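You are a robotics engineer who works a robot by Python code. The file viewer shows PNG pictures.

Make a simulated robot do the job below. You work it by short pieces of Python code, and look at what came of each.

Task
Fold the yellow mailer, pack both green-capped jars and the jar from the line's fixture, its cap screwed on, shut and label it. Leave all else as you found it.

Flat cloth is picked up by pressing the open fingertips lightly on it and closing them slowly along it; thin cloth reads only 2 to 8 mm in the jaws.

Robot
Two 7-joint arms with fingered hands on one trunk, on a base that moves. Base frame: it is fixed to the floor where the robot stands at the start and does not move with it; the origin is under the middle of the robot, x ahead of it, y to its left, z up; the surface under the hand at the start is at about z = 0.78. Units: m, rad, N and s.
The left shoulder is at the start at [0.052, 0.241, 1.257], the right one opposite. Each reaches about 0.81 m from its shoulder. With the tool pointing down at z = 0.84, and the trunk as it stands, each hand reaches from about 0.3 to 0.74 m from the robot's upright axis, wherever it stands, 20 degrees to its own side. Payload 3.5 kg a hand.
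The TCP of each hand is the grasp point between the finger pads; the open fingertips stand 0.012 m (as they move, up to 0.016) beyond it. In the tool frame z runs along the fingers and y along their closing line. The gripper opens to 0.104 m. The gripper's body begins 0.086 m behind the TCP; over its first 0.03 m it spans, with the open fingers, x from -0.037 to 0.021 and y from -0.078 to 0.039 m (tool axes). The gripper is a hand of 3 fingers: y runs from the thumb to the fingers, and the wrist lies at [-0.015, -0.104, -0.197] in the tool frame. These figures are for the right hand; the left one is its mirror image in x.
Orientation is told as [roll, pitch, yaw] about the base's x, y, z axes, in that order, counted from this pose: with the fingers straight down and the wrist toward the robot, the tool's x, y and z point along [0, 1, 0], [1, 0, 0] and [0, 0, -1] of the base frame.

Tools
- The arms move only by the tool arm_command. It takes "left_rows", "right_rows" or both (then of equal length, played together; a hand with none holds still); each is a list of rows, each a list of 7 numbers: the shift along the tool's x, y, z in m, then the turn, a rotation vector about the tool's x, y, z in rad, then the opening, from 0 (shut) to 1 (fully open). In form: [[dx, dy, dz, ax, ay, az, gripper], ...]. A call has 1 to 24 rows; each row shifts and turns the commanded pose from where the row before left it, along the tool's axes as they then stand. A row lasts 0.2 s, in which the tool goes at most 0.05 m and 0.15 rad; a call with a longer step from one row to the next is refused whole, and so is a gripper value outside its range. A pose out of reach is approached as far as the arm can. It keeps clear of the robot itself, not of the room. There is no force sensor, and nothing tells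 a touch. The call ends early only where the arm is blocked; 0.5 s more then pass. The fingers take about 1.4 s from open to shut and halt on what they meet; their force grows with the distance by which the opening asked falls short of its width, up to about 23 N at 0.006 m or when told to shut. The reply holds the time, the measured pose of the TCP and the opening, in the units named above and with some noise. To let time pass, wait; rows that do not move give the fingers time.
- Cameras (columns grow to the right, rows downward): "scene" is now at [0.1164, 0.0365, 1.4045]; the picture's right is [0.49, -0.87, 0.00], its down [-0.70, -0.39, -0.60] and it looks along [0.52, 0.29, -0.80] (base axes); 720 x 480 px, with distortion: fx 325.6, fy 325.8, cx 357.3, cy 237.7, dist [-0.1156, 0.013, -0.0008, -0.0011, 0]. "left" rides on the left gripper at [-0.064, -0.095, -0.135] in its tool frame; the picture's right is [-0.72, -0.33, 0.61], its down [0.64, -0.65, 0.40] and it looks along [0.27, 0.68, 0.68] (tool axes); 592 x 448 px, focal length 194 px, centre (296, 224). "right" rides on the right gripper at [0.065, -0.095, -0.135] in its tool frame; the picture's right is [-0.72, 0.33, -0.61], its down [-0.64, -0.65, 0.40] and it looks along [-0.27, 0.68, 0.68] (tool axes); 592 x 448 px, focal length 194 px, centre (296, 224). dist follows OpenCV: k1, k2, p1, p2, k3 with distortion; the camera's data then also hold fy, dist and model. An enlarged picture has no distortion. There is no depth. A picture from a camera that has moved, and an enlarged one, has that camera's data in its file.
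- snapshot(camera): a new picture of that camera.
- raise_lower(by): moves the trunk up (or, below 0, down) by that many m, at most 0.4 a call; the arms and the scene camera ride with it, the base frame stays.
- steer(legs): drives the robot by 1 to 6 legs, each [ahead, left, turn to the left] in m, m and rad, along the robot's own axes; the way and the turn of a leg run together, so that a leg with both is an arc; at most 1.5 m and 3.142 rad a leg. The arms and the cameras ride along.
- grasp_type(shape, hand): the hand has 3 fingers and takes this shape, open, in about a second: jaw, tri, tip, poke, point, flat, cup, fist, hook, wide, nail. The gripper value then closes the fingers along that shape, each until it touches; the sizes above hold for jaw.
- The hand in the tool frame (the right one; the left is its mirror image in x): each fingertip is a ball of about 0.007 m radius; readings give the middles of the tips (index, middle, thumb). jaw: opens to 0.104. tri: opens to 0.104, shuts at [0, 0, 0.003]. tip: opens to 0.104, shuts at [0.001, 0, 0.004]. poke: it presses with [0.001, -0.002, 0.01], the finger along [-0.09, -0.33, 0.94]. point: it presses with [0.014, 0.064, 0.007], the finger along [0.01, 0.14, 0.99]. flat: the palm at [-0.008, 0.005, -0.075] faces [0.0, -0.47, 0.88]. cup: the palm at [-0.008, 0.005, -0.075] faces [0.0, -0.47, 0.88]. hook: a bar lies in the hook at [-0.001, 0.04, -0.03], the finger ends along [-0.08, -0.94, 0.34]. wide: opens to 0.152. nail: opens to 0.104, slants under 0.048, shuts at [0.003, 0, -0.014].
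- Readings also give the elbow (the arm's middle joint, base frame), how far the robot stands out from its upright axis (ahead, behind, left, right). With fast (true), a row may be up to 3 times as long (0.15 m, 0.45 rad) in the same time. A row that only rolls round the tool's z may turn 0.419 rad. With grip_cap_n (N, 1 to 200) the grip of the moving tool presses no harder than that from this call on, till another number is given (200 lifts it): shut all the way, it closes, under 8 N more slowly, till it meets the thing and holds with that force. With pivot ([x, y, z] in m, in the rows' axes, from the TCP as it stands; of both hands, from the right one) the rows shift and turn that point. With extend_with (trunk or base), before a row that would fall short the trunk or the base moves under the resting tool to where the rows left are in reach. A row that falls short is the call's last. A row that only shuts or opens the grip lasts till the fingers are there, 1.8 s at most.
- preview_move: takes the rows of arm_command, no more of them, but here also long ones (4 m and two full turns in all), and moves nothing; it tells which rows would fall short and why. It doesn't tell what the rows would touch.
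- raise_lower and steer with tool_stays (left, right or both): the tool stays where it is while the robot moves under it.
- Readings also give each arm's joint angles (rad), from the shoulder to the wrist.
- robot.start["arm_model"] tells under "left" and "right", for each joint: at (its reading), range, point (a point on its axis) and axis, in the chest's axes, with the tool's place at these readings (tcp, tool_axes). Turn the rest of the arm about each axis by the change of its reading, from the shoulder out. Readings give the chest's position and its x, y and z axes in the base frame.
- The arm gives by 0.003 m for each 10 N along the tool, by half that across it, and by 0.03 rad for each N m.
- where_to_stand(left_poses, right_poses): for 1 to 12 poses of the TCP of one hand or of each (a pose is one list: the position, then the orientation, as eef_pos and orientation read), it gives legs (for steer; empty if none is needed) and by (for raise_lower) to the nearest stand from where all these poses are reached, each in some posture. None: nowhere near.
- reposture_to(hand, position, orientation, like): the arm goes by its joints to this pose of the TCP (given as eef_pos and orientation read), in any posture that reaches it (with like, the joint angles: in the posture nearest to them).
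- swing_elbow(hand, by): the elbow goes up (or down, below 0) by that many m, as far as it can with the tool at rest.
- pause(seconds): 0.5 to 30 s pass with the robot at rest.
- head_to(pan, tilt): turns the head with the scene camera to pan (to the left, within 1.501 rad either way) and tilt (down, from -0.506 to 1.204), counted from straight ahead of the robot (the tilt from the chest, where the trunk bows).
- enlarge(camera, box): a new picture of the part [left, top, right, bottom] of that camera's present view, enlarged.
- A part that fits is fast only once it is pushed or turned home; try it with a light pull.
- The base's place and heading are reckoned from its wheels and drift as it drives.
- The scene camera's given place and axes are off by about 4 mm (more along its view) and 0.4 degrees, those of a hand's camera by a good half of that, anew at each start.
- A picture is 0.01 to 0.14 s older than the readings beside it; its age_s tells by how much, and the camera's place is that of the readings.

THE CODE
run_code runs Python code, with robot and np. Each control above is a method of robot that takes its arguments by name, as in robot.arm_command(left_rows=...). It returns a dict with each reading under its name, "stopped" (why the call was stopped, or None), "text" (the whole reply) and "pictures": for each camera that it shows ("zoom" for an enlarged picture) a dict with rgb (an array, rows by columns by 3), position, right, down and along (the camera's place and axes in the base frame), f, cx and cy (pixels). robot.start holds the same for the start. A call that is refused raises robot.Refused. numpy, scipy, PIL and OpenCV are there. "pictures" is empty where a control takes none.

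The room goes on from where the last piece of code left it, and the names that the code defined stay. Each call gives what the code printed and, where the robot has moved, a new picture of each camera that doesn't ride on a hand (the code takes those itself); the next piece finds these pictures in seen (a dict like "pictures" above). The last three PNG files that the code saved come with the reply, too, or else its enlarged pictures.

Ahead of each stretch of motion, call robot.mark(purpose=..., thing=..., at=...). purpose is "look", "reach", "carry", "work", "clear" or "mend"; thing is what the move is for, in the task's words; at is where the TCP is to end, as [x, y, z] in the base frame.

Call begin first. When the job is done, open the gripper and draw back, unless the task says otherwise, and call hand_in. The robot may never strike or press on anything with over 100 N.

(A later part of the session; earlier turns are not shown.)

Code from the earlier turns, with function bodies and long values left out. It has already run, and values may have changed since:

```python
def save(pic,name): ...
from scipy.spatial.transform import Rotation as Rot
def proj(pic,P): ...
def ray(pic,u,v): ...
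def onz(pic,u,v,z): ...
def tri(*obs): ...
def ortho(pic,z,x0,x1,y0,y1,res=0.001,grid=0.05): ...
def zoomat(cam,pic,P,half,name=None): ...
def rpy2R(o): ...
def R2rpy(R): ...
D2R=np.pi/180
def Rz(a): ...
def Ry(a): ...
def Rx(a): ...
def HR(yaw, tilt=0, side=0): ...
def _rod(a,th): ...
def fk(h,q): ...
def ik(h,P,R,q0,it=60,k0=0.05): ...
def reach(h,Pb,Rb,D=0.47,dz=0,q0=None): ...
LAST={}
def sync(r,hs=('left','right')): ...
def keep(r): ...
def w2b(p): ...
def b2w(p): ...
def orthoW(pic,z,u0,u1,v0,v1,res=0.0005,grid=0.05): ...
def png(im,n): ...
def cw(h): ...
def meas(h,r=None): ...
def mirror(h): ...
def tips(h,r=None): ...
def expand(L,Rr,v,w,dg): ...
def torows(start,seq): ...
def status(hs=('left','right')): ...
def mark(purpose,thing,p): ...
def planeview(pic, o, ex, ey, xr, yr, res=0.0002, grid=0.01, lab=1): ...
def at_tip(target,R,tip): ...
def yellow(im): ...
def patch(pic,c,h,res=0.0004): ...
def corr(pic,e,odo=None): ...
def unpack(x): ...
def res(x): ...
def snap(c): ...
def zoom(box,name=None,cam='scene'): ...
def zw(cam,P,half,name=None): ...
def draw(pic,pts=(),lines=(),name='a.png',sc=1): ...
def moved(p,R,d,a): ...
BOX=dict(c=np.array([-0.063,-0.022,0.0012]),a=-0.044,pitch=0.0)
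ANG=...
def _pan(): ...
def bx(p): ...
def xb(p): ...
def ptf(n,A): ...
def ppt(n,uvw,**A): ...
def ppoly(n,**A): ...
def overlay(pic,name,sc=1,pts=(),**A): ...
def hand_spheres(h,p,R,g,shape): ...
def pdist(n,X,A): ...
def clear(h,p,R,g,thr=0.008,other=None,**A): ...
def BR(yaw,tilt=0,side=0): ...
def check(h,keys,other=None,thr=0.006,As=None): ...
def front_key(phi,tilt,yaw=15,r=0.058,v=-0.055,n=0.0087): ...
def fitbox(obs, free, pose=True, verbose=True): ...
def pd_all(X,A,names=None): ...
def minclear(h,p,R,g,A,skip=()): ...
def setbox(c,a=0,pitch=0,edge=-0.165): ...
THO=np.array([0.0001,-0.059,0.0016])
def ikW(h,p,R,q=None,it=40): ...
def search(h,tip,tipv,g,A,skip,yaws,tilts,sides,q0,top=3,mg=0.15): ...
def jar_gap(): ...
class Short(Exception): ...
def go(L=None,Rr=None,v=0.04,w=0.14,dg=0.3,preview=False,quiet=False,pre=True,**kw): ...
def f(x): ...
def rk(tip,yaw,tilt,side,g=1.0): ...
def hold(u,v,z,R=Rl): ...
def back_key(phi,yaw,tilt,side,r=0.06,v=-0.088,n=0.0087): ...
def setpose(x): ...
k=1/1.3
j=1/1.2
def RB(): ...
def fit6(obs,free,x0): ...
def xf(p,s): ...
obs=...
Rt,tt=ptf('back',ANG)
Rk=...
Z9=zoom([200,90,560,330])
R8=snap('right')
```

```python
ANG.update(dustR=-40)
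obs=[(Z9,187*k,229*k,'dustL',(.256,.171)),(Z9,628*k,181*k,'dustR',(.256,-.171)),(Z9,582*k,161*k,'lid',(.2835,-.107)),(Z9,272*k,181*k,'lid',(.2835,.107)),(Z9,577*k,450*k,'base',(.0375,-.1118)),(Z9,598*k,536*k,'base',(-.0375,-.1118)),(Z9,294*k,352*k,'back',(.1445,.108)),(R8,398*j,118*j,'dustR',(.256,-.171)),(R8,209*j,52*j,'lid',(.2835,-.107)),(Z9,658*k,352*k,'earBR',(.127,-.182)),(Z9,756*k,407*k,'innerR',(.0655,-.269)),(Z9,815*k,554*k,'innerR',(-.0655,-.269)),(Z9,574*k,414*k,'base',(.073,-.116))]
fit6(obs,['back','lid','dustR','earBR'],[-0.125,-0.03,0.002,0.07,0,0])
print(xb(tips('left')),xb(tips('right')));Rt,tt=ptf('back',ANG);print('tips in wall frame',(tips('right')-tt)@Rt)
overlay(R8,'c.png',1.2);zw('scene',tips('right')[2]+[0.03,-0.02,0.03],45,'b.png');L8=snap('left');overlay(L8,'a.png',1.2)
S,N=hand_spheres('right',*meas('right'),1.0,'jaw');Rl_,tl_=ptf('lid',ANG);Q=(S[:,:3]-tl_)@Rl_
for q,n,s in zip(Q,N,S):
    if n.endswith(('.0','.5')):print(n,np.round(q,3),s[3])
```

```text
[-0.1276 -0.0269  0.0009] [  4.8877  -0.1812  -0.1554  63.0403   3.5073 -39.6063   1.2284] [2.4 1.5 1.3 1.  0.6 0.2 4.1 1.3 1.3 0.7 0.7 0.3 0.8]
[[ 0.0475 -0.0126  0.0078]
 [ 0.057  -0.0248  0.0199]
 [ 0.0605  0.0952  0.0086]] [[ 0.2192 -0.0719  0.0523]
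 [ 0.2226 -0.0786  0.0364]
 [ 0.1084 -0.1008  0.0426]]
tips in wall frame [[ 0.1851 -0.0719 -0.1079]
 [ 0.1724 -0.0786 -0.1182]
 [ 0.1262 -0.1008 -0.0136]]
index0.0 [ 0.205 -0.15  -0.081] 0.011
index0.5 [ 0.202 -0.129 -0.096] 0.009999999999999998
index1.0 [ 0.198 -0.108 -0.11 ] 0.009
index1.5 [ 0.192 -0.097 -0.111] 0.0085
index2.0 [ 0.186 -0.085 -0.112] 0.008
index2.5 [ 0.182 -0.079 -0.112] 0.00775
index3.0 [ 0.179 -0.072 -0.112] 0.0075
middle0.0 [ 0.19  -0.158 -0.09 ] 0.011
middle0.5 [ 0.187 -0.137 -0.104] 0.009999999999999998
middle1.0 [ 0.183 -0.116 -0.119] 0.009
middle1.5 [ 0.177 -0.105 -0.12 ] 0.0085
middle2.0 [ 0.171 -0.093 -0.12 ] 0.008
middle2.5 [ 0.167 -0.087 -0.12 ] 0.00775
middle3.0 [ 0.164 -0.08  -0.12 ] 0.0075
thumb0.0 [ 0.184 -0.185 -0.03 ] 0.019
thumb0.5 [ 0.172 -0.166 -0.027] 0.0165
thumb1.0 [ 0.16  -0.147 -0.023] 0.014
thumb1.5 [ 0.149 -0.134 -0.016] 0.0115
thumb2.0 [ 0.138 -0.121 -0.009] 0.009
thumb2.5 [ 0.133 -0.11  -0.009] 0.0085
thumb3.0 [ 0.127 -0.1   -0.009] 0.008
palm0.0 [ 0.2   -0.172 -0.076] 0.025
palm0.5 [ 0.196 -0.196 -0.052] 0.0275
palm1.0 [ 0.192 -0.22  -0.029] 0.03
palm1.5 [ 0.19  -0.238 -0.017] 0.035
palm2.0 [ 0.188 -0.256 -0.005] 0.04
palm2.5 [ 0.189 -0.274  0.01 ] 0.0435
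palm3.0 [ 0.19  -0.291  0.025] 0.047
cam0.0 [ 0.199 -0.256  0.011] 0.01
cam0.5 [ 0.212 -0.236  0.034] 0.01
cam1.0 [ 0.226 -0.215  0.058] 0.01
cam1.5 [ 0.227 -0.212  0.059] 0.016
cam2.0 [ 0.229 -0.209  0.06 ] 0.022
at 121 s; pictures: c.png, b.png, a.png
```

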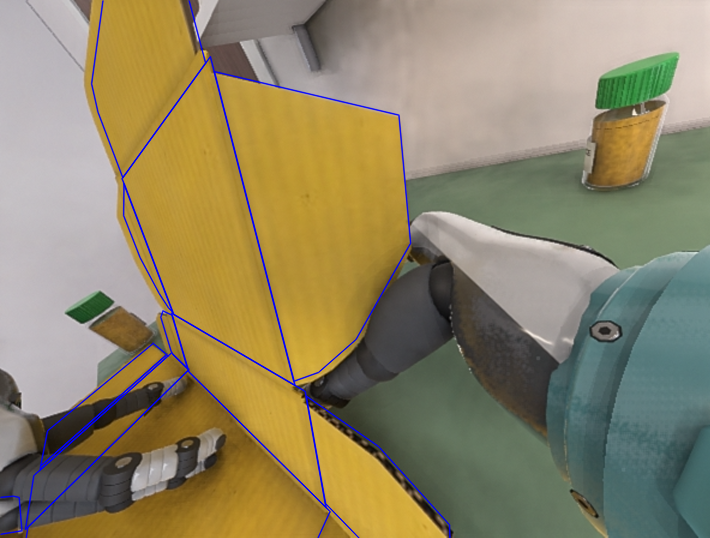

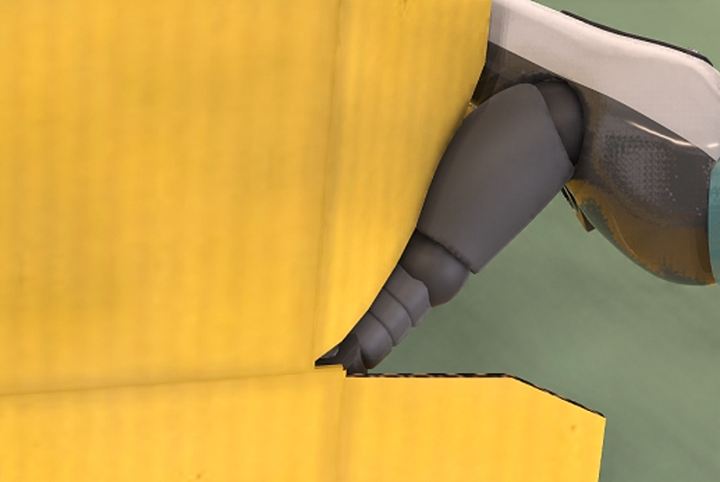

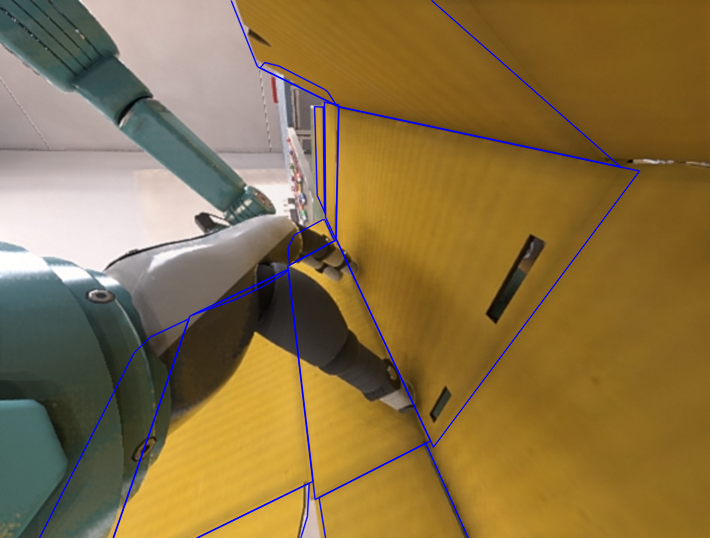

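```python
BOX['c'][2]=0.0012;BOX['pitch']=0;BOX['roll']=0
BK=[(66,14,2,74,0.056,-0.098),(80,21,0,76,0.058,-0.094),(96,26,0,76,0.058,-0.092)]
Rk=[back_key(p,y,t,s,r=r_,v=v_) for p,y,t,s,r_,v_ in BK]
for b,kk in zip(BK,Rk): print(clear('right',*kk,back=b[0],dustR=-30),ikW('right',*kk[:2])[1:],clear('left',*meas('left'),1.0,back=b[0]))
mark('work',"the yellow mailer's back wall",Rk[-1][0])
r=go(None,Rk,v=0.014);status(['left'])
ANG.update(back=95,lid=0,dustR=-20,earBR=2)
Z9=zoom([200,90,560,330]);overlay(Z9,'b.png',1.3);R8=snap('right');overlay(R8,'c.png',1.2)
```

```text
['back:thumb3.0 -0', 'lid:thumb2.5 7', 'earBR:thumb2.2 0', 'dustR:thumb1.8 5'] (np.float64(6.552171601928533e-11), np.float64(0.4130598528874708)) ['base:thumb3.0 -1', 'back:thumb3.0 5', 'earFL:cam2.0 -6', 'table:thumb3.0 2']
['back:thumb3.0 -1', 'lid:thumb2.5 7', 'earBR:thumb2.2 5', 'dustR:thumb2.0 7'] (np.float64(0.010196395807397106), np.float64(0.0)) ['base:thumb3.0 -1', 'back:thumb3.0 4', 'earFL:cam2.0 -6', 'table:thumb3.0 2']
['back:thumb3.0 -1'] (np.float64(0.008885367405716986), np.float64(0.3288711700550759)) ['base:thumb3.0 -1', 'back:thumb3.0 1', 'earFL:cam2.0 -6', 'table:thumb3.0 2']
right hand would fall short: row 4 (row 4: the arm is stretched; short by 0.007 m and 0.07 rad; the last pose is in reach with the trunk moved by -0.1 m; with extend_with the robot looks for a place from which the rows are in reach)
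right fingertips at the last pose, as now bent (base frame): [[0.576, 0.247, 0.843], [0.58, 0.246, 0.826], [0.491, 0.167, 0.836]]
Traceback (most recent call last):
  File "code62", line 7, in <module>
    r=go(None,Rk,v=0.014);status(['left'])
  File "code47", line 9, in go
    if 'every row is in reach' not in t: print(t);raise Short('preview')
                                                  ^^^^^^^^^^^^^^^^^^^^^^
Short: preview
at 121 s; pictures: scene
```

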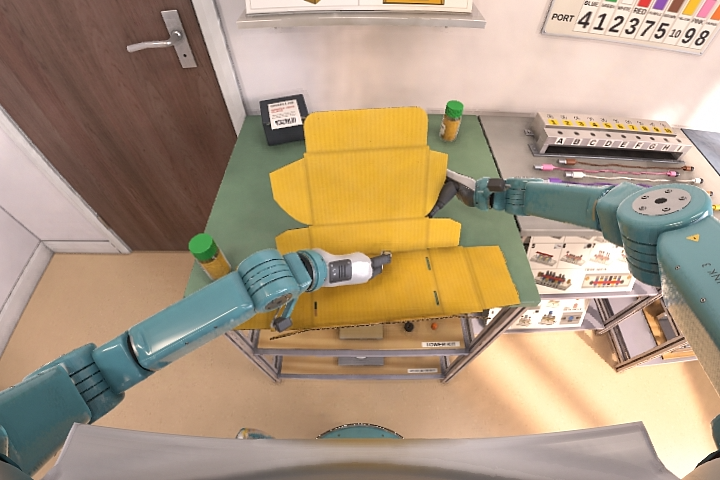

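```python
BK=[(66,10,2,72,0.056,-0.098),(80,14,1,73,0.058,-0.094),(96,19,1,73,0.058,-0.092)]
Rk=[back_key(p,y,t,s,r=r_,v=v_) for p,y,t,s,r_,v_ in BK]
for b,kk in zip(BK,Rk): print(clear('right',*kk,back=b[0],dustR=-30),ikW('right',*kk[:2]))
r=go(None,Rk,v=0.014);status(['left'])
ANG.update(back=95,lid=0,dustR=-20,earBR=2)
Z9=zoom([200,90,560,330]);overlay(Z9,'b.png',1.3);R8=snap('right');overlay(R8,'c.png',1.2)
```

```text
['back:thumb2.2 -1', 'lid:thumb2.2 6', 'earBR:thumb2.0 -1', 'dustR:thumb1.8 4'] (array([ 1.2286,  0.4696, -1.8753,  0.727 ,  0.3868,  0.8475,  2.2529]), np.float64(7.073230339377038e-16), np.float64(0.6903633940638574))
['back:thumb3.0 -1', 'lid:thumb2.2 5', 'earBR:thumb2.0 2', 'dustR:thumb1.8 4'] (array([ 1.2433,  0.4544, -1.89  ,  0.7091,  0.336 ,  0.9266,  2.298 ]), np.float64(1.092468503713331e-15), np.float64(0.6741717214938306))
['back:thumb3.0 -1', 'lid:thumb2.5 8', 'earBR:thumb2.2 6'] (array([ 1.2551,  0.4545, -1.9032,  0.7227,  0.2864,  0.984 ,  2.3131]), np.float64(5.088395458806296e-16), np.float64(0.6624205515310286))
right W [ 0.0117 -0.0903  0.0591] err mm [ 2.7  0.4 -1.4] rot err [-0.004 -0.005 -0.004] open 0.1007 q [ 1.31  0.41 -2.1   0.68  0.5   1.03  2.24]
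left W [-0.0799  0.0109  0.0133] err mm [-3.  -0.3  5.7] rot err [-0.027 -0.008 -0.007] open 0.0933 q [ 0.56  0.48 -1.02  1.88  0.39 -0.71 -0.71]
at 125 s; pictures: scene, b.png, c.png
```

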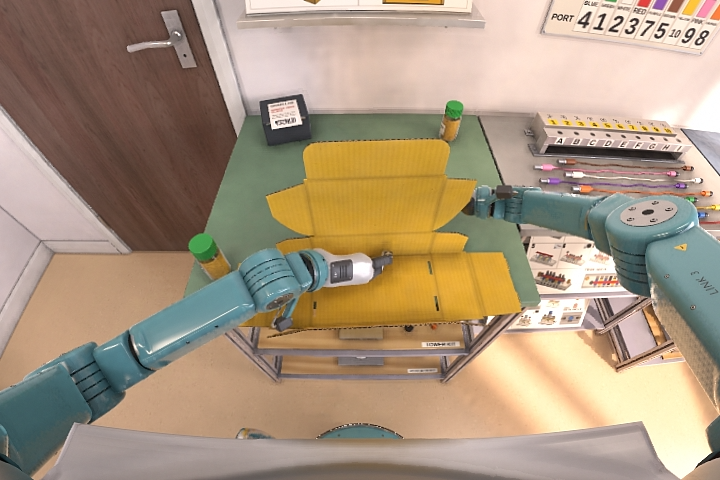

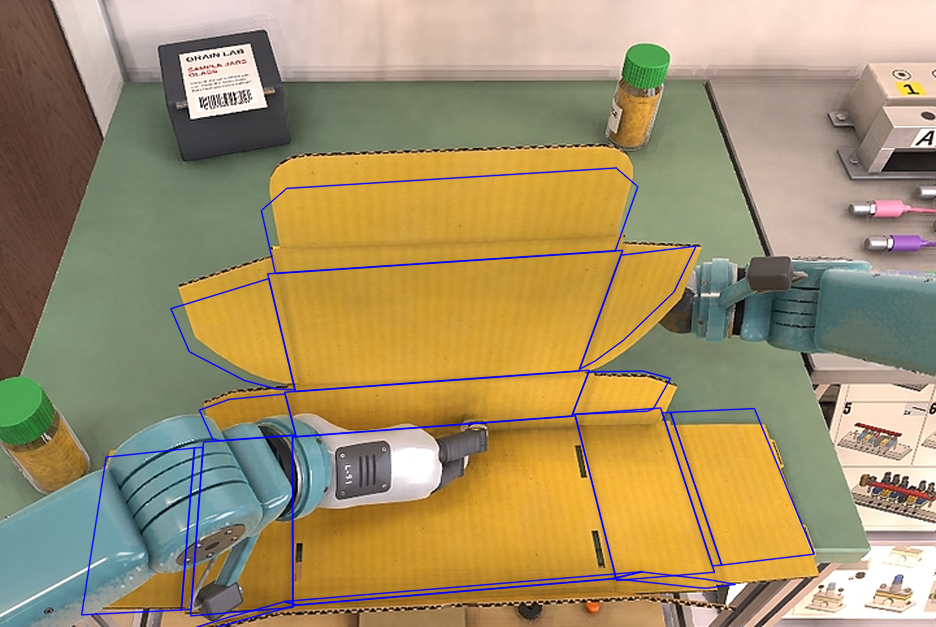

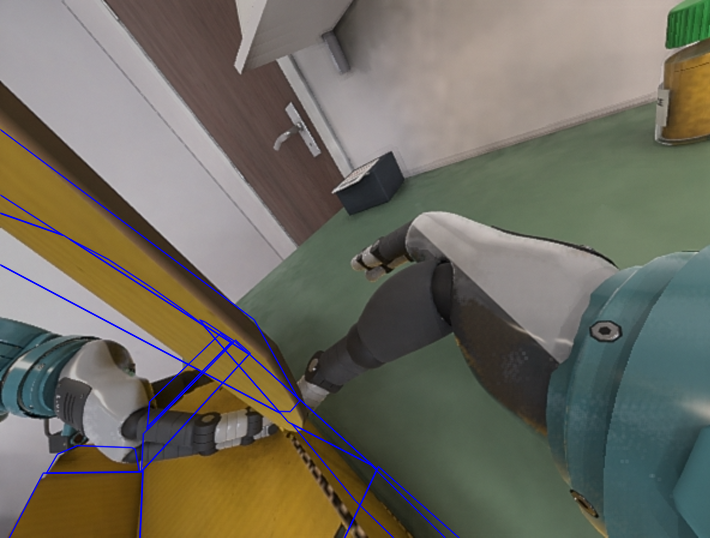

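```python
obs=[(Z9,178*k,286*k,'dustL',(.256,.171)),(Z9,700*k,246*k,'dustR',(.256,-.171)),(Z9,625*k,236*k,'lid',(.2835,-.107)),(Z9,272*k,247*k,'lid',(.2835,.107)),(Z9,580*k,462*k,'base',(.0375,-.1118)),(Z9,599*k,549*k,'base',(-.0375,-.1118)),(Z9,298*k,561*k,'base',(-.0375,.1118)),(Z9,762*k,424*k,'innerR',(.0655,-.269)),(Z9,817*k,574*k,'innerR',(-.0655,-.269))]
fitbox(obs,['back','dustR'])
Rk=[back_key(76,12,1,73,r=0.058,v=-0.094,n=0.010),back_key(58,7,2,73,r=0.058,v=-0.097,n=0.011),back_key(44,3,3,73,r=0.058,v=-0.099,n=0.011)]
mark('clear',"the yellow mailer's back wall",Rk[-1][0])
r=go(None,Rk,v=0.016);status(['left'])
ANG.update(back=45)
Z9=zoom([200,90,560,330]);overlay(Z9,'b.png',1.3);R8=snap('right');overlay(R8,'c.png',1.2)
```

```text
c [-0.1327 -0.0267  0.0012] a 2.6 deg {'back': np.float64(89.4), 'dustR': np.float64(-15.8)} res mm [1.1 0.7 1.7 1.3 0.4 1.3 0.6 0.8 0.7]
right W [ 0.0522 -0.1201  0.0336] err mm [ 0.7 -1.3 -1.3] rot err [-0.001  0.    -0.   ] open 0.1007 q [ 1.2   0.51 -1.92  0.81  0.67  0.73  2.05]
left W [-0.0796  0.0104  0.0137] err mm [-2.7 -0.8  6.1] rot err [-0.019 -0.01  -0.005] open 0.0897 q [ 0.56  0.47 -1.02  1.88  0.38 -0.71 -0.71]
at 129 s; pictures: scene, b.png, c.png
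```

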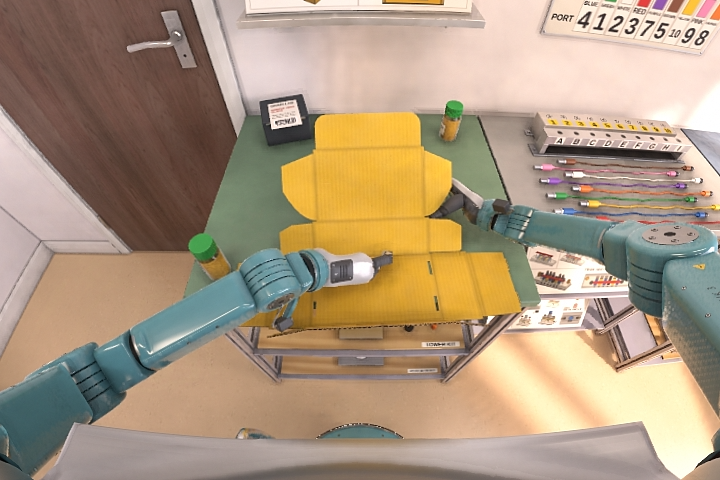

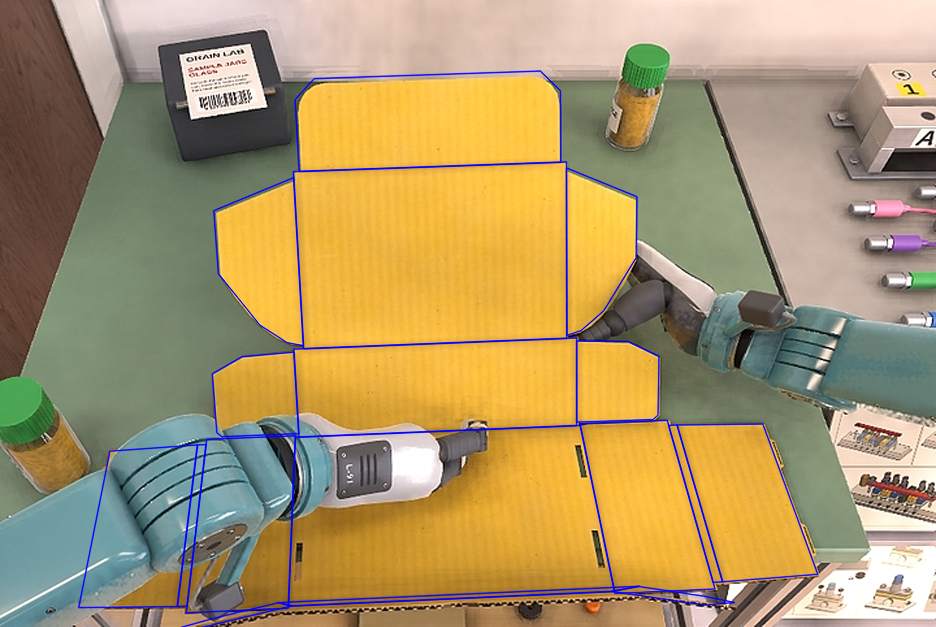

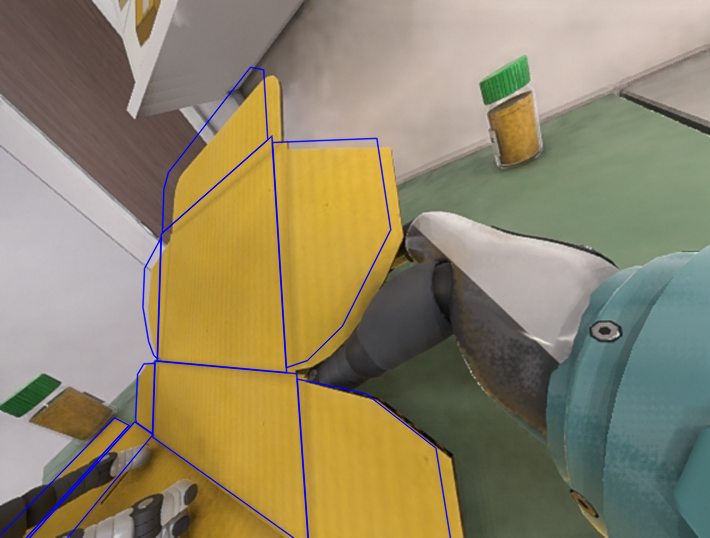

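```python
c0=BOX['c']*[1,1,0];c1=np.array([-0.115,-0.032,0]);da=-2.6*D2R
pl,Rl0,_=cw('left');pr,Rr0,_=cw('right');tr=pr+Rr0@THO
mark('mend',"the yellow mailer",xf(pl,1))
r=go([(xf(pl,1)+[0.002,0,0],Rz(da)@Rl0,1.0)],[(at_tip(xf(tr,1)+[0,-0.003,0],Rz(da)@Rr0,THO),Rz(da)@Rr0,1.0)],v=0.008)
BOX['c'][:2]=c1[:2];BOX['a']=0
Rl=BR(-82,2,42);Lhold=hold(-0.002,0.05,0.003,Rl)
pl=cw('left')[0]
Lk=[(pl+[0,0,0.032],cw('left')[1],1.0),(Lhold[0]+[0,0,0.034],Rl,1.0),(Lhold[0]+[0,0,0.012],Rl,1.0)]
for kk in Lk+[Lhold]:print(clear('left',*kk))
mark('reach',"the yellow mailer's base",Lhold[0])
r=go(Lk,None,v=[0.012,0.02,0.012])
Z9=zoom([200,90,560,330]);overlay(Z9,'b.png',1.3);L8=snap('left');overlay(L8,'c.png',1.2)
```

```text
left W [-0.0587  0.0013  0.0131] err mm [-3.2 -2.   5.5] rot err [-0.001 -0.008  0.002] open 0.0901 q [ 0.65  0.45 -1.06  1.78  0.48 -0.69 -0.78]
right W [ 0.0657 -0.1356  0.0334] err mm [ 0.7 -0.4 -1.5] rot err [-0.007  0.001  0.003] open 0.0992 q [ 1.19  0.51 -1.91  0.76  0.68  0.73  2.07]
[]
[]
['base:index3.0 4', 'sideL:thumb3.0 8', 'table:index3.0 6']
['base:index3.0 -8', 'front:palm0.5 3', 'sideL:thumb3.0 0', 'table:index3.0 -6']
left W [-0.1167  0.0182  0.0188] err mm [-0.6  0.1  0.2] rot err [-0.002 -0.004 -0.002] open 0.0969 q [ 0.41  0.45 -0.98  2.04  0.12 -0.89 -0.52]
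at 137 s; pictures: scene, b.png, c.png
```

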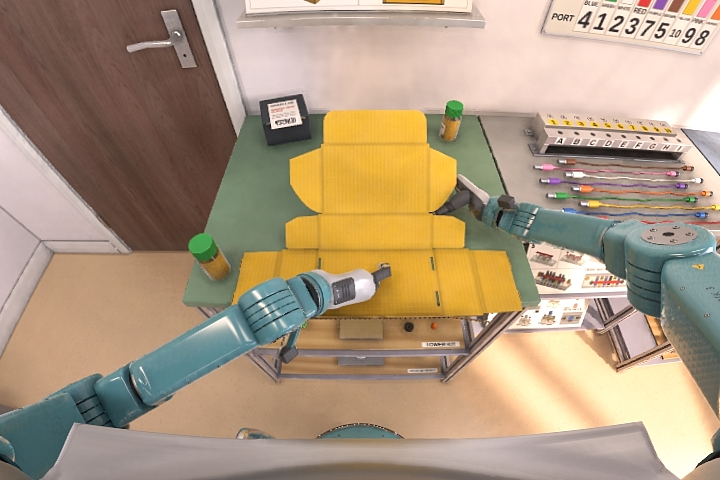

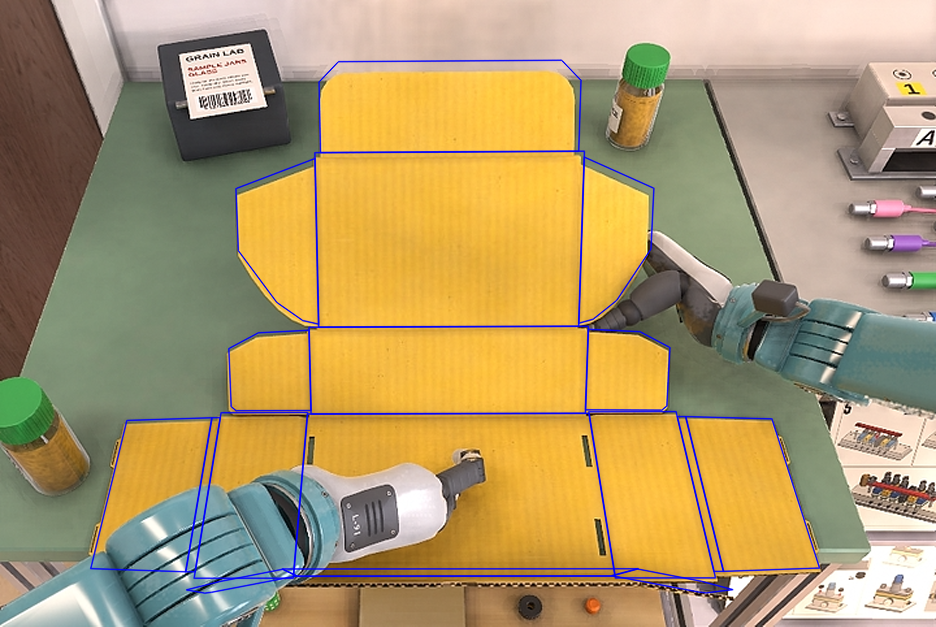

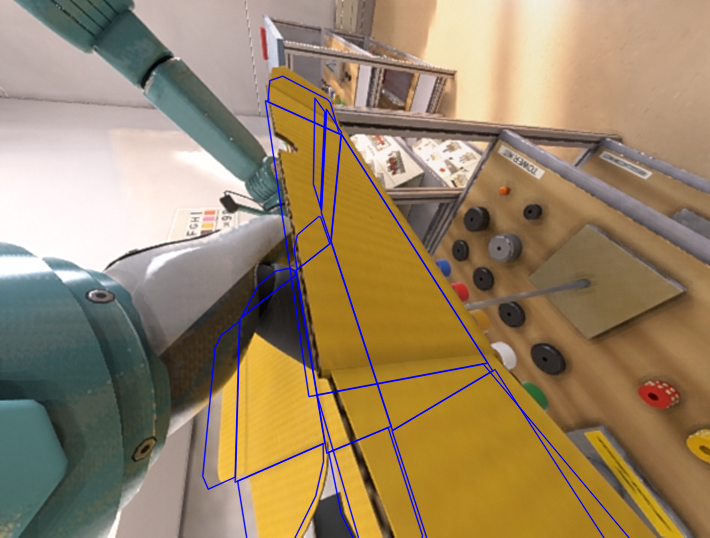

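```python
BOX['c'][:2]=[-0.117,-0.031];ANG.update(front=70,back=43)
Lhold=hold(-0.004,0.05,0.0025,Rl)
mark('work',"the yellow mailer's base",Lhold[0])
r=go([Lhold],None,v=0.005);print(xb(tips('left')))
BK=[(55,4,3,74,0.056,-0.099),(70,9,2,74,0.057,-0.097),(85,13,1,73,0.058,-0.094),(100,18,1,72,0.058,-0.09),(118,20,0,70,0.058,-0.087),(134,20,0,68,0.058,-0.085)]
Rk=[back_key(p,y,t,s,r=r_,v=v_) for p,y,t,s,r_,v_ in BK]
for b,kk in zip(BK,Rk): print(b[0],clear('right',*kk,back=b[0],dustR=-15,other=meas('left')+(1.0,)),clear('left',*meas('left'),1.0,back=b[0],thr=0.002))
mark('work',"the yellow mailer's back wall",Rk[-1][0])
r=go(None,Rk[:5],v=0.016);status(['left'])
Z9=zoom([200,140,560,380]);overlay(Z9,'b.png',1.3,back=113);R8=snap('right');overlay(R8,'c.png',1.2,back=113)
```

```text
left W [-0.121   0.0169  0.0095] err mm [-0.9 -2.1  3.4] rot err [-0.009 -0.012  0.001] open 0.0993 q [ 0.39  0.45 -0.98  2.02  0.09 -0.85 -0.52]
[[ 0.001  -0.0122  0.006 ]
 [ 0.0134 -0.0104  0.0146]
 [-0.0074  0.1066  0.0068]]
55 ['back:thumb2.2 -4', 'lid:thumb2.5 7', 'earBR:thumb2.0 -5', 'dustR:thumb1.2 5'] ['base:index3.0 -5', 'table:index3.0 -2']
70 ['back:thumb2.2 -1', 'lid:thumb2.2 6', 'earBR:thumb2.0 -1', 'dustR:thumb1.8 5'] ['base:index3.0 -5', 'table:index3.0 -2']
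85 ['back:thumb3.0 -1', 'lid:thumb2.2 6', 'earBR:thumb2.0 3', 'dustR:thumb2.0 6'] ['base:index3.0 -5', 'table:index3.0 -2']
100 ['back:thumb3.0 -1', 'lid:thumb2.5 8', 'earBR:thumb2.0 7'] ['base:index3.0 -5', 'table:index3.0 -2']
118 ['back:thumb3.0 -1'] ['base:index3.0 -5', 'table:index3.0 -2']
134 ['back:thumb3.0 -1'] ['base:index3.0 -5', 'lid:palm2.0 -1', 'tuck:palm2.0 -3', 'dustL:palm2.0 1', 'table:index3.0 -2']
right W [-0.0084 -0.1003  0.0562] err mm [ 0.7 -1.1 -0.7] rot err [0.    0.    0.002] open 0.103 q [ 1.36  0.56 -2.11  1.    0.52  0.83  2.12]
left W [-0.1217  0.0151  0.0124] err mm [-1.6 -3.9  6.3] rot err [-0.018 -0.014 -0.011] open 0.0949 q [ 0.39  0.46 -0.99  2.03  0.1  -0.84 -0.52]
at 144 s; pictures: scene, b.png, c.png
```

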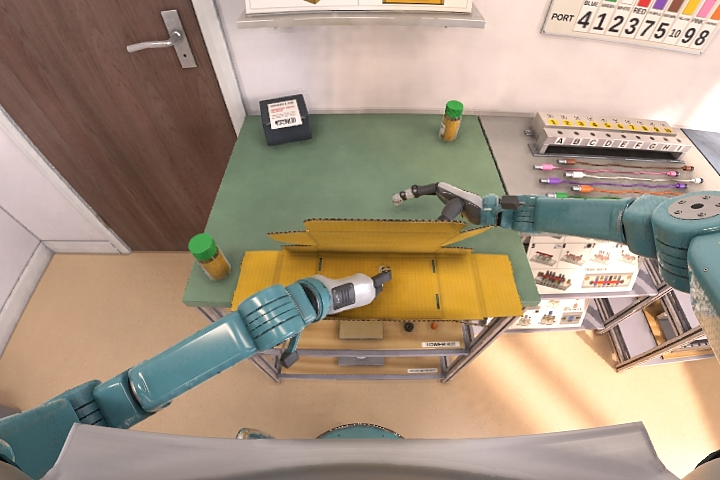

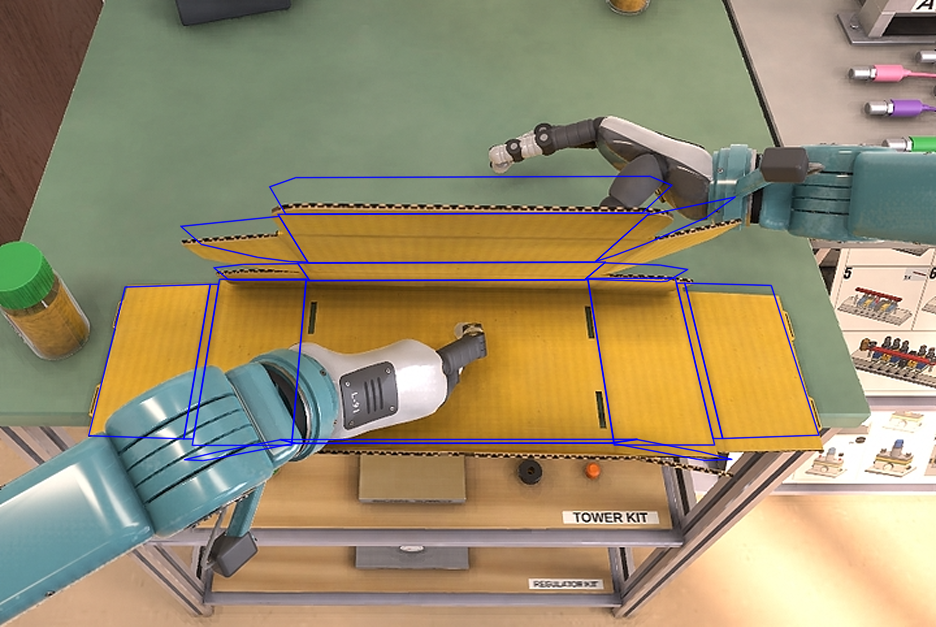

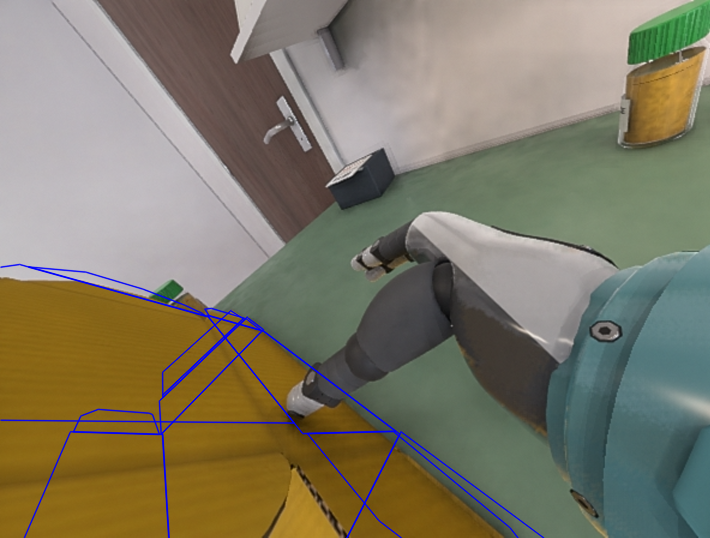

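```python
BOX['c'][:2]=[-0.121,-0.032];BOX['a']=-0.8*D2R
Rk=[back_key(130,20,0,68,r=0.058,v=-0.085),back_key(140,20,0,66,r=0.058,v=-0.084)]
mark('work',"the yellow mailer's back wall",Rk[-1][0])
r=go(None,Rk,v=0.012);status(['left'])
Z9=zoom([200,140,560,380]);overlay(Z9,'a.png',1.0,back=136)
Rk=[back_key(115,20,0,70,r=0.058,v=-0.088,n=0.010),back_key(90,16,1,73,r=0.058,v=-0.094,n=0.011),back_key(72,10,2,74,r=0.056,v=-0.098,n=0.012),back_key(56,5,3,74,r=0.054,v=-0.104,n=0.013)]
mark('clear',"the yellow mailer's back wall",Rk[-1][0])
r=go(None,Rk,v=0.022)
ANG.update(back=66)
Z9=zoom([200,90,560,330]);overlay(Z9,'b.png',1.3);R8=snap('right');overlay(R8,'c.png',1.2)
```

```text
right W [-0.0316 -0.0995  0.047 ] err mm [ 1.7 -1.1  1.3] rot err [-0.002  0.007 -0.   ] open 0.0989 q [ 1.38  0.65 -2.1   1.2   0.52  0.66  2.03]
left W [-0.1231  0.0154  0.0143] err mm [-3.  -3.7  8.2] rot err [-0.031 -0.015 -0.012] open 0.0945 q [ 0.39  0.46 -0.98  2.03  0.1  -0.83 -0.52]
right W [ 0.0502 -0.1375  0.0381] err mm [ 1.2  0.3 -1.8] rot err [-0.006  0.001  0.003] open 0.1006 q [ 1.2   0.56 -1.92  0.86  0.69  0.73  2.04]
at 152 s; pictures: scene, a.png, b.png, c.png
```

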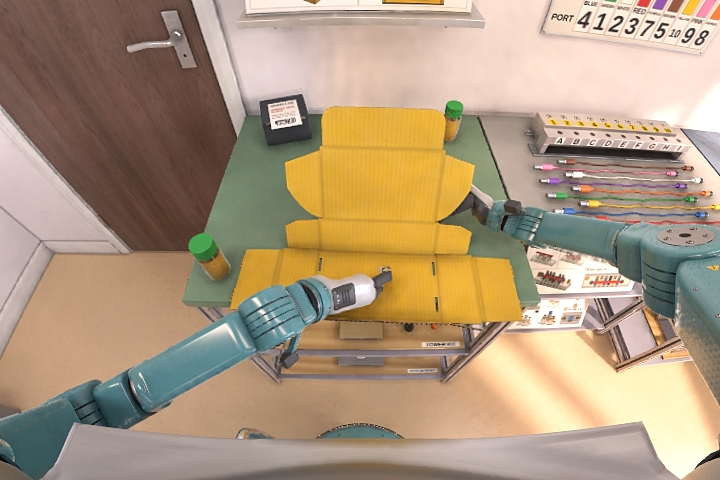

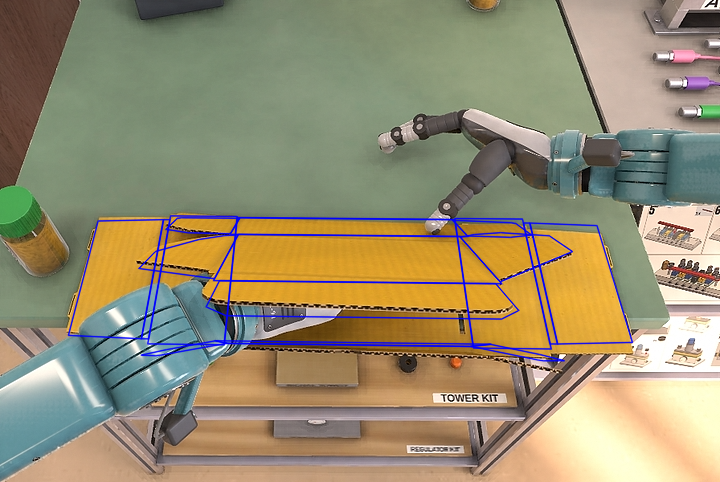

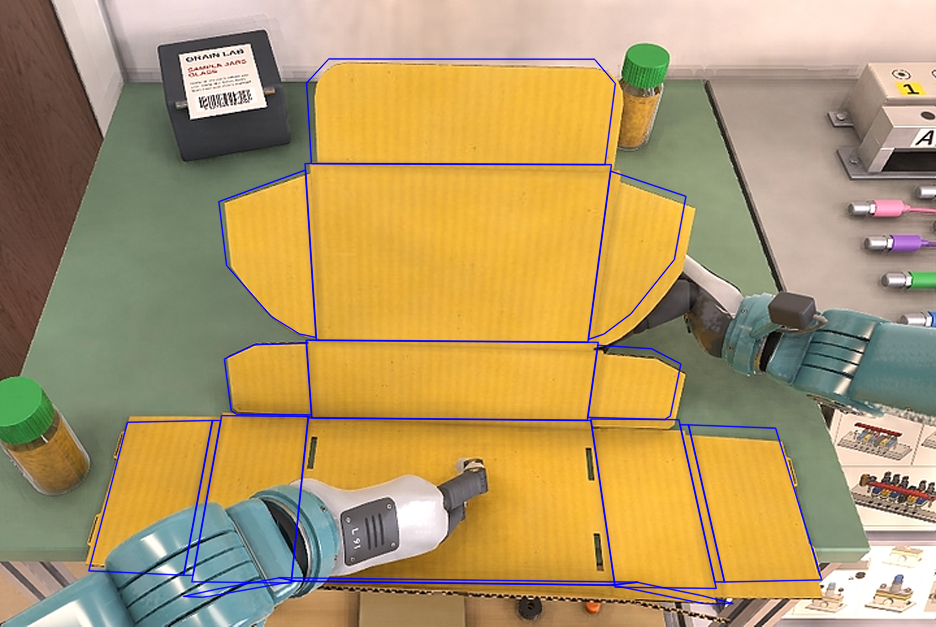

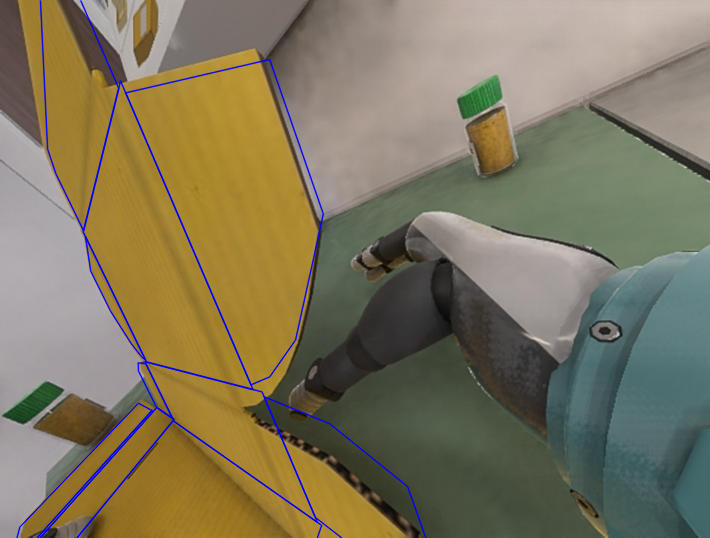

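```python
ANG.update(back=67,lid=-2,dustR=-14,earBR=2)
obs=[(Z9,225*k,202*k,'dustL',(.256,.171)),(Z9,695*k,209*k,'dustR',(.256,-.171)),(Z9,617*k,171*k,'lid',(.2835,-.107)),(Z9,590*k,463*k,'base',(.0375,-.1118)),(Z9,598*k,552*k,'base',(-.0375,-.1118)),(Z9,313*k,452*k,'base',(.0375,.1118)),(Z9,780*k,439*k,'innerR',(.0655,-.269)),(Z9,823*k,598*k,'innerR',(-.0655,-.269)),(Z9,130*k,417*k,'innerL',(.0655,.269)),(R8,255*j,49*j,'dustR',(.256,-.171)),(R8,96*j,72*j,'lid',(.2835,-.107)),(R8,246*j,409*j,'back',(.1445,-.108)),(Z9,685*k,374*k,'earBR',(.127,-.182)),(R8,411*j,524*j,'earBR',(.127,-.182)),(Z9,730*k,622*k,'earFR',(-.127,-.182)),(Z9,638*k,603*k,'front',(-.144,-.115))]
fitbox(obs,['back','lid','dustR','earBR','front','earFR'])
def tipv(h,g,which):
    y=0.007+0.052*g;m=mirror(h)
    return {'thumb':np.array([0,-y-0.0005,0.002]),'index':np.array([0.006*m,y,0.0035]),'middle':np.array([-0.011*m,y,0.004]),'fingers':np.array([-0.0025*m,y,0.004])}[which]
def push_pose(h,panel,A,q,R,g,which,n=0.0087):
    # outer face contact at flat point q
    T=ppt(panel,[q[0],q[1],-n],**A);p=at_tip(T,R,tipv(h,g,which))
    if which=='fingers':
        Rp,tp=ptf(panel,{**ANG,**A});nz=Rp[:,2];ex=max((R@(tipv(h,g,w)-tipv(h,g,'fingers')))@nz for w in('index','middle'));p=p-nz*ex
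    return (p,R,g)
def dp_plan(h,states,grid,skip,q0,other=None,wsm=0.12,cap=0.012,start=None):
    # states: list of (A, posefn(R)); grid: list of (yaw,tilt,side)
    Rs=[BR(*o) for o in grid];RR=Rot.from_matrix(np.array(Rs));Q=RR.as_quat();Dm=2*np.arccos(np.clip(np.abs(Q@Q.T),0,1))/D2R
    C=[];info=[]
    for A,fn in states:
        c=[];inf=[]
        for R in Rs:
            kk=fn(R);d,n=minclear(h,*kk,A,skip=skip);c.append((cap-min(d,cap))*1000*(1 if d>0 else 2));inf.append((round(d*1000),n))
        C.append(np.array(c));info.append(inf)
    bad=set();ikc={}
    for it in range(400):
        V=C[0]+(0 if start is None else wsm*(RR*Rot.from_matrix(start).inv()).magnitude()/D2R);P=[]
        for c in C[1:]:
            M=V[:,None]+wsm*Dm+0.004*Dm**2;P.append(M.argmin(0));V=M.min(0)+c
        path=[int(V.argmin())]
        for p in P[::-1]:path.append(int(p[path[-1]]))
        path=path[::-1];ok=True
        for i,gi in enumerate(path):
            if (i,gi) not in ikc:
                kk=states[i][1](Rs[gi]);q,e,m=ikW(h,kk[0],kk[1],q0,it=30);wr=kk[0]+kk[1]@[-0.015*mirror(h),-0.104,-0.197]
                ikc[i,gi]=(e<0.001 and m>0.12 and q[3]>0.55 and wr[0]>BODYU,q)
                if not ikc[i,gi][0]:C[i][gi]+=1000;ok=False
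        if ok:break
    keys=[states[i][1](Rs[gi]) for i,gi in enumerate(path)]
    for i,gi in enumerate(path):print(states[i][0],grid[gi],info[i][gi],np.round(ikc[i,gi][1],1),'OK' if ikc[i,gi][0] else 'NOIK',[x for x in clear(h,*keys[i],other=other,**states[i][0]) if 'hands' in x or 'jar' in x])
    return keys
BODYU=-0.335
import itertools
grid=list(itertools.product((-10,5,20),(-15,0,15),(40,52,64,74)))
FT=('index2.','index3','middle2.','middle3');TT=('thumb2.2','thumb2.5','thumb2.8','thumb3')
eps=[0,25,50,75,100,120,138]
st_=[(dict(earBR=e),(lambda R,e=e:push_pose('right','earBR',dict(earBR=e),(0.0715+0.032,-0.115-0.05),R,0.9,'fingers'))) for e in eps]
KB=dp_plan('right',st_,grid,[(('earBR',),FT)],np.array(LAST['right_joint angles']),other=cw('left'),start=cw('right')[1])
eps=[-10,15,40,65,90,115,138]
st_=[(dict(earFR=e,earBR=67),(lambda R,e=e:push_pose('right','earFR',dict(earFR=e),(-0.0715-0.034,-0.115-0.05),R,0.45,'thumb'))) for e in eps]
grid=list(itertools.product((0,15,30,45,60),(-15,0,15),(10,25,40,55)))
KF=dp_plan('right',st_,grid,[(('earFR',),TT)],np.array([1.0,0.8,-1.7,1.9,0,-0.3,1.8]),other=cw('left'))
```

```text
c [-0.1248 -0.0312  0.0012] a -2.6 deg {'back': np.float64(66.5), 'lid': np.float64(-0.4), 'dustR': np.float64(-15.1), 'earBR': np.float64(-0.7), 'front': np.float64(65.6), 'earFR': np.float64(-9.2)} res mm [1.1 2.3 1.7 0.6 1.  1.  1.9 1.2 0.6 0.7 0.8 0.7 1.4 0.7 0.  2.7]
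{'earBR': 0} (5, -15, 74) (5, 'earBR:index1.8') [ 1.2  0.9 -1.9  1.1  0.3  1.   2.2] OK []
{'earBR': 25} (5, -15, 74) (13, 'earBR:index1.8') [ 1.2  1.  -1.9  1.3  0.3  0.9  2.1] OK []
{'earBR': 50} (5, -15, 74) (18, 'earBR:index1.8') [ 1.2  1.  -1.9  1.4  0.3  0.8  2.1] OK []
{'earBR': 75} (5, -15, 74) (19, 'earBR:index1.8') [ 1.2  1.1 -1.9  1.5  0.4  0.7  2. ] OK []
{'earBR': 100} (5, -15, 74) (17, 'earBR:index1.8') [ 1.2  1.1 -1.9  1.6  0.4  0.7  2. ] OK []
{'earBR': 120} (5, -15, 74) (13, 'earBR:index1.8') [ 1.2  1.  -1.9  1.6  0.4  0.6  2. ] OK []
{'earBR': 138} (5, 0, 74) (13, 'earBR:middle1.8') [ 0.8  1.  -1.6  1.8  0.9  0.4  1.4] OK []
{'earFR': -10, 'earBR': 67} (60, 0, 55) (0, 'front:index3.0') [ 1.4  0.9 -2.2  1.5 -0.2  0.9  2.1] OK []
{'earFR': 15, 'earBR': 67} (30, 15, 55) (1, 'earFR:thumb2.0') [ 0.5  1.2 -1.2  1.9  0.   0.4  1.8] OK []
{'earFR': 40, 'earBR': 67} (30, 15, 55) (10, 'earFR:thumb2.0') [ 0.7  1.2 -1.3  1.8  0.   0.3  1.9] OK []
{'earFR': 65, 'earBR': 67} (45, 15, 25) (9, 'earFR:thumb2.0') [ 1.5  1.1 -2.1  2.   0.1 -0.   1.5] OK []
{'earFR': 90, 'earBR': 67} (45, 15, 25) (14, 'earFR:thumb2.0') [ 1.5  1.1 -2.1  2.   0.2 -0.1  1.5] OK []
{'earFR': 115, 'earBR': 67} (45, 15, 25) (15, 'earFR:thumb2.0') [ 1.5  1.  -2.   2.1  0.2 -0.1  1.5] OK []
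{'earFR': 138, 'earBR': 67} (45, 15, 25) (13, 'earFR:thumb2.0') [ 1.4  1.  -2.   2.1  0.2 -0.2  1.5] OK ['hands:index3.0-middle1.0 23']
at 152 s; pictures: none, as the robot has not moved
```

```python
eps=[0,25,50,75,100,120,138]
grid=list(itertools.product((-20,-8,5,16),(-15,0,12),(64,72,78)))
st_=[(dict(earBR=e),(lambda R,e=e:push_pose('right','earBR',dict(earBR=e),(0.0715+0.036,-0.115-0.05),R,1.0,'thumb'))) for e in eps]
KB2=dp_plan('right',st_,grid,[(('earBR',),TT)],np.array(LAST['right_joint angles']),other=cw('left'),start=cw('right')[1])
```

```text
{'earBR': 0} (-8, -15, 78) (2, 'earBR:thumb2.0') [ 1.1  0.6 -1.9  0.7  0.5  1.   2.2] OK []
{'earBR': 25} (-8, -15, 78) (10, 'earBR:thumb2.0') [ 1.1  0.7 -1.8  0.9  0.5  0.9  2.2] OK []
{'earBR': 50} (-8, -15, 78) (17, 'earBR:thumb2.0') [ 1.1  0.8 -1.8  1.1  0.6  0.8  2.1] OK []
{'earBR': 75} (-8, -15, 78) (21, 'earBR:thumb2.0') [ 1.1  0.8 -1.8  1.2  0.6  0.7  2. ] OK []
{'earBR': 100} (-8, -15, 78) (21, 'earBR:thumb2.0') [ 1.1  0.8 -1.8  1.3  0.6  0.6  2. ] OK []
{'earBR': 120} (-8, -15, 78) (17, 'dustR:index0.0') [ 1.1  0.8 -1.8  1.3  0.7  0.6  1.9] OK []
{'earBR': 138} (-8, -15, 78) (13, 'dustR:palm0.0') [ 1.1  0.7 -1.8  1.3  0.7  0.6  1.9] OK []
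at 152 s; pictures: none, as the robot has not moved
```

```python
def pathcheck(h,keys,A={},v=0.02,skip=(),show=0.006):
    out=expand(keys if h=='left' else None,keys if h=='right' else None,v,0.14,0.3)[h];w=(1,'',0)
    for i,kk in enumerate(out):
        d,n=minclear(h,*kk,A,skip=skip)
        if d<show: print('  step',i,np.round(kk[0],3),round(d*1000),n)
        w=min(w,(d,n,i))
    print('min clearance %.0f %s'%(w[0]*1000,w[1]))
Re=BR(-6,-14,77)
def ek(e,n=0.0087,b=0.05): return push_pose('right','earBR',dict(earBR=e),(0.0715+0.036,-0.115-b),Re,1.0,'thumb',n)
pre=ek(0,0.02,0.04)
pathcheck('right',[pre])
mark('work',"the yellow mailer's right back ear",KB2[-1][0])
r=go(None,[pre]+[ek(e) for e in(3,25,50,75,100,120,140)],v=0.022)
Z9=zoom([300,160,540,320]);overlay(Z9,'a.png',1.0,earBR=138)
mark('clear',"the yellow mailer's right back ear",ek(62,0.03)[0])
r=go(None,[ek(110,0.011),ek(80,0.013),ek(62,0.03)],v=0.025);status(['left'])
ANG['earBR']=68
Z9=zoom([300,160,540,320]);overlay(Z9,'b.png',1.3);R8=snap('right');overlay(R8,'c.png',1.2)
```

```text
step 2 [ 0.032 -0.188  0.023] -1 table:middle3.0
min clearance -1 table:middle3.0
right W [-0.0168 -0.1125  0.0461] err mm [ 2.2 -0.  -0.8] rot err [-0.004 -0.002 -0.004] open 0.0975 q [ 1.19  0.72 -1.9   1.24  0.76  0.61  1.9 ]
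right W [-0.0154 -0.1955  0.043 ] err mm [-0.7 -0.1 -0.4] rot err [-0.003 -0.004 -0.002] open 0.1007 q [ 1.21  0.79 -1.97  1.06  0.65  0.84  2.07]
left W [-0.1223  0.0164  0.0141] err mm [-2.2 -2.7  8. ] rot err [-0.018 -0.015 -0.005] open 0.0911 q [ 0.39  0.45 -0.98  2.03  0.09 -0.85 -0.52]
at 161 s; pictures: scene, a.png, b.png, c.png
```

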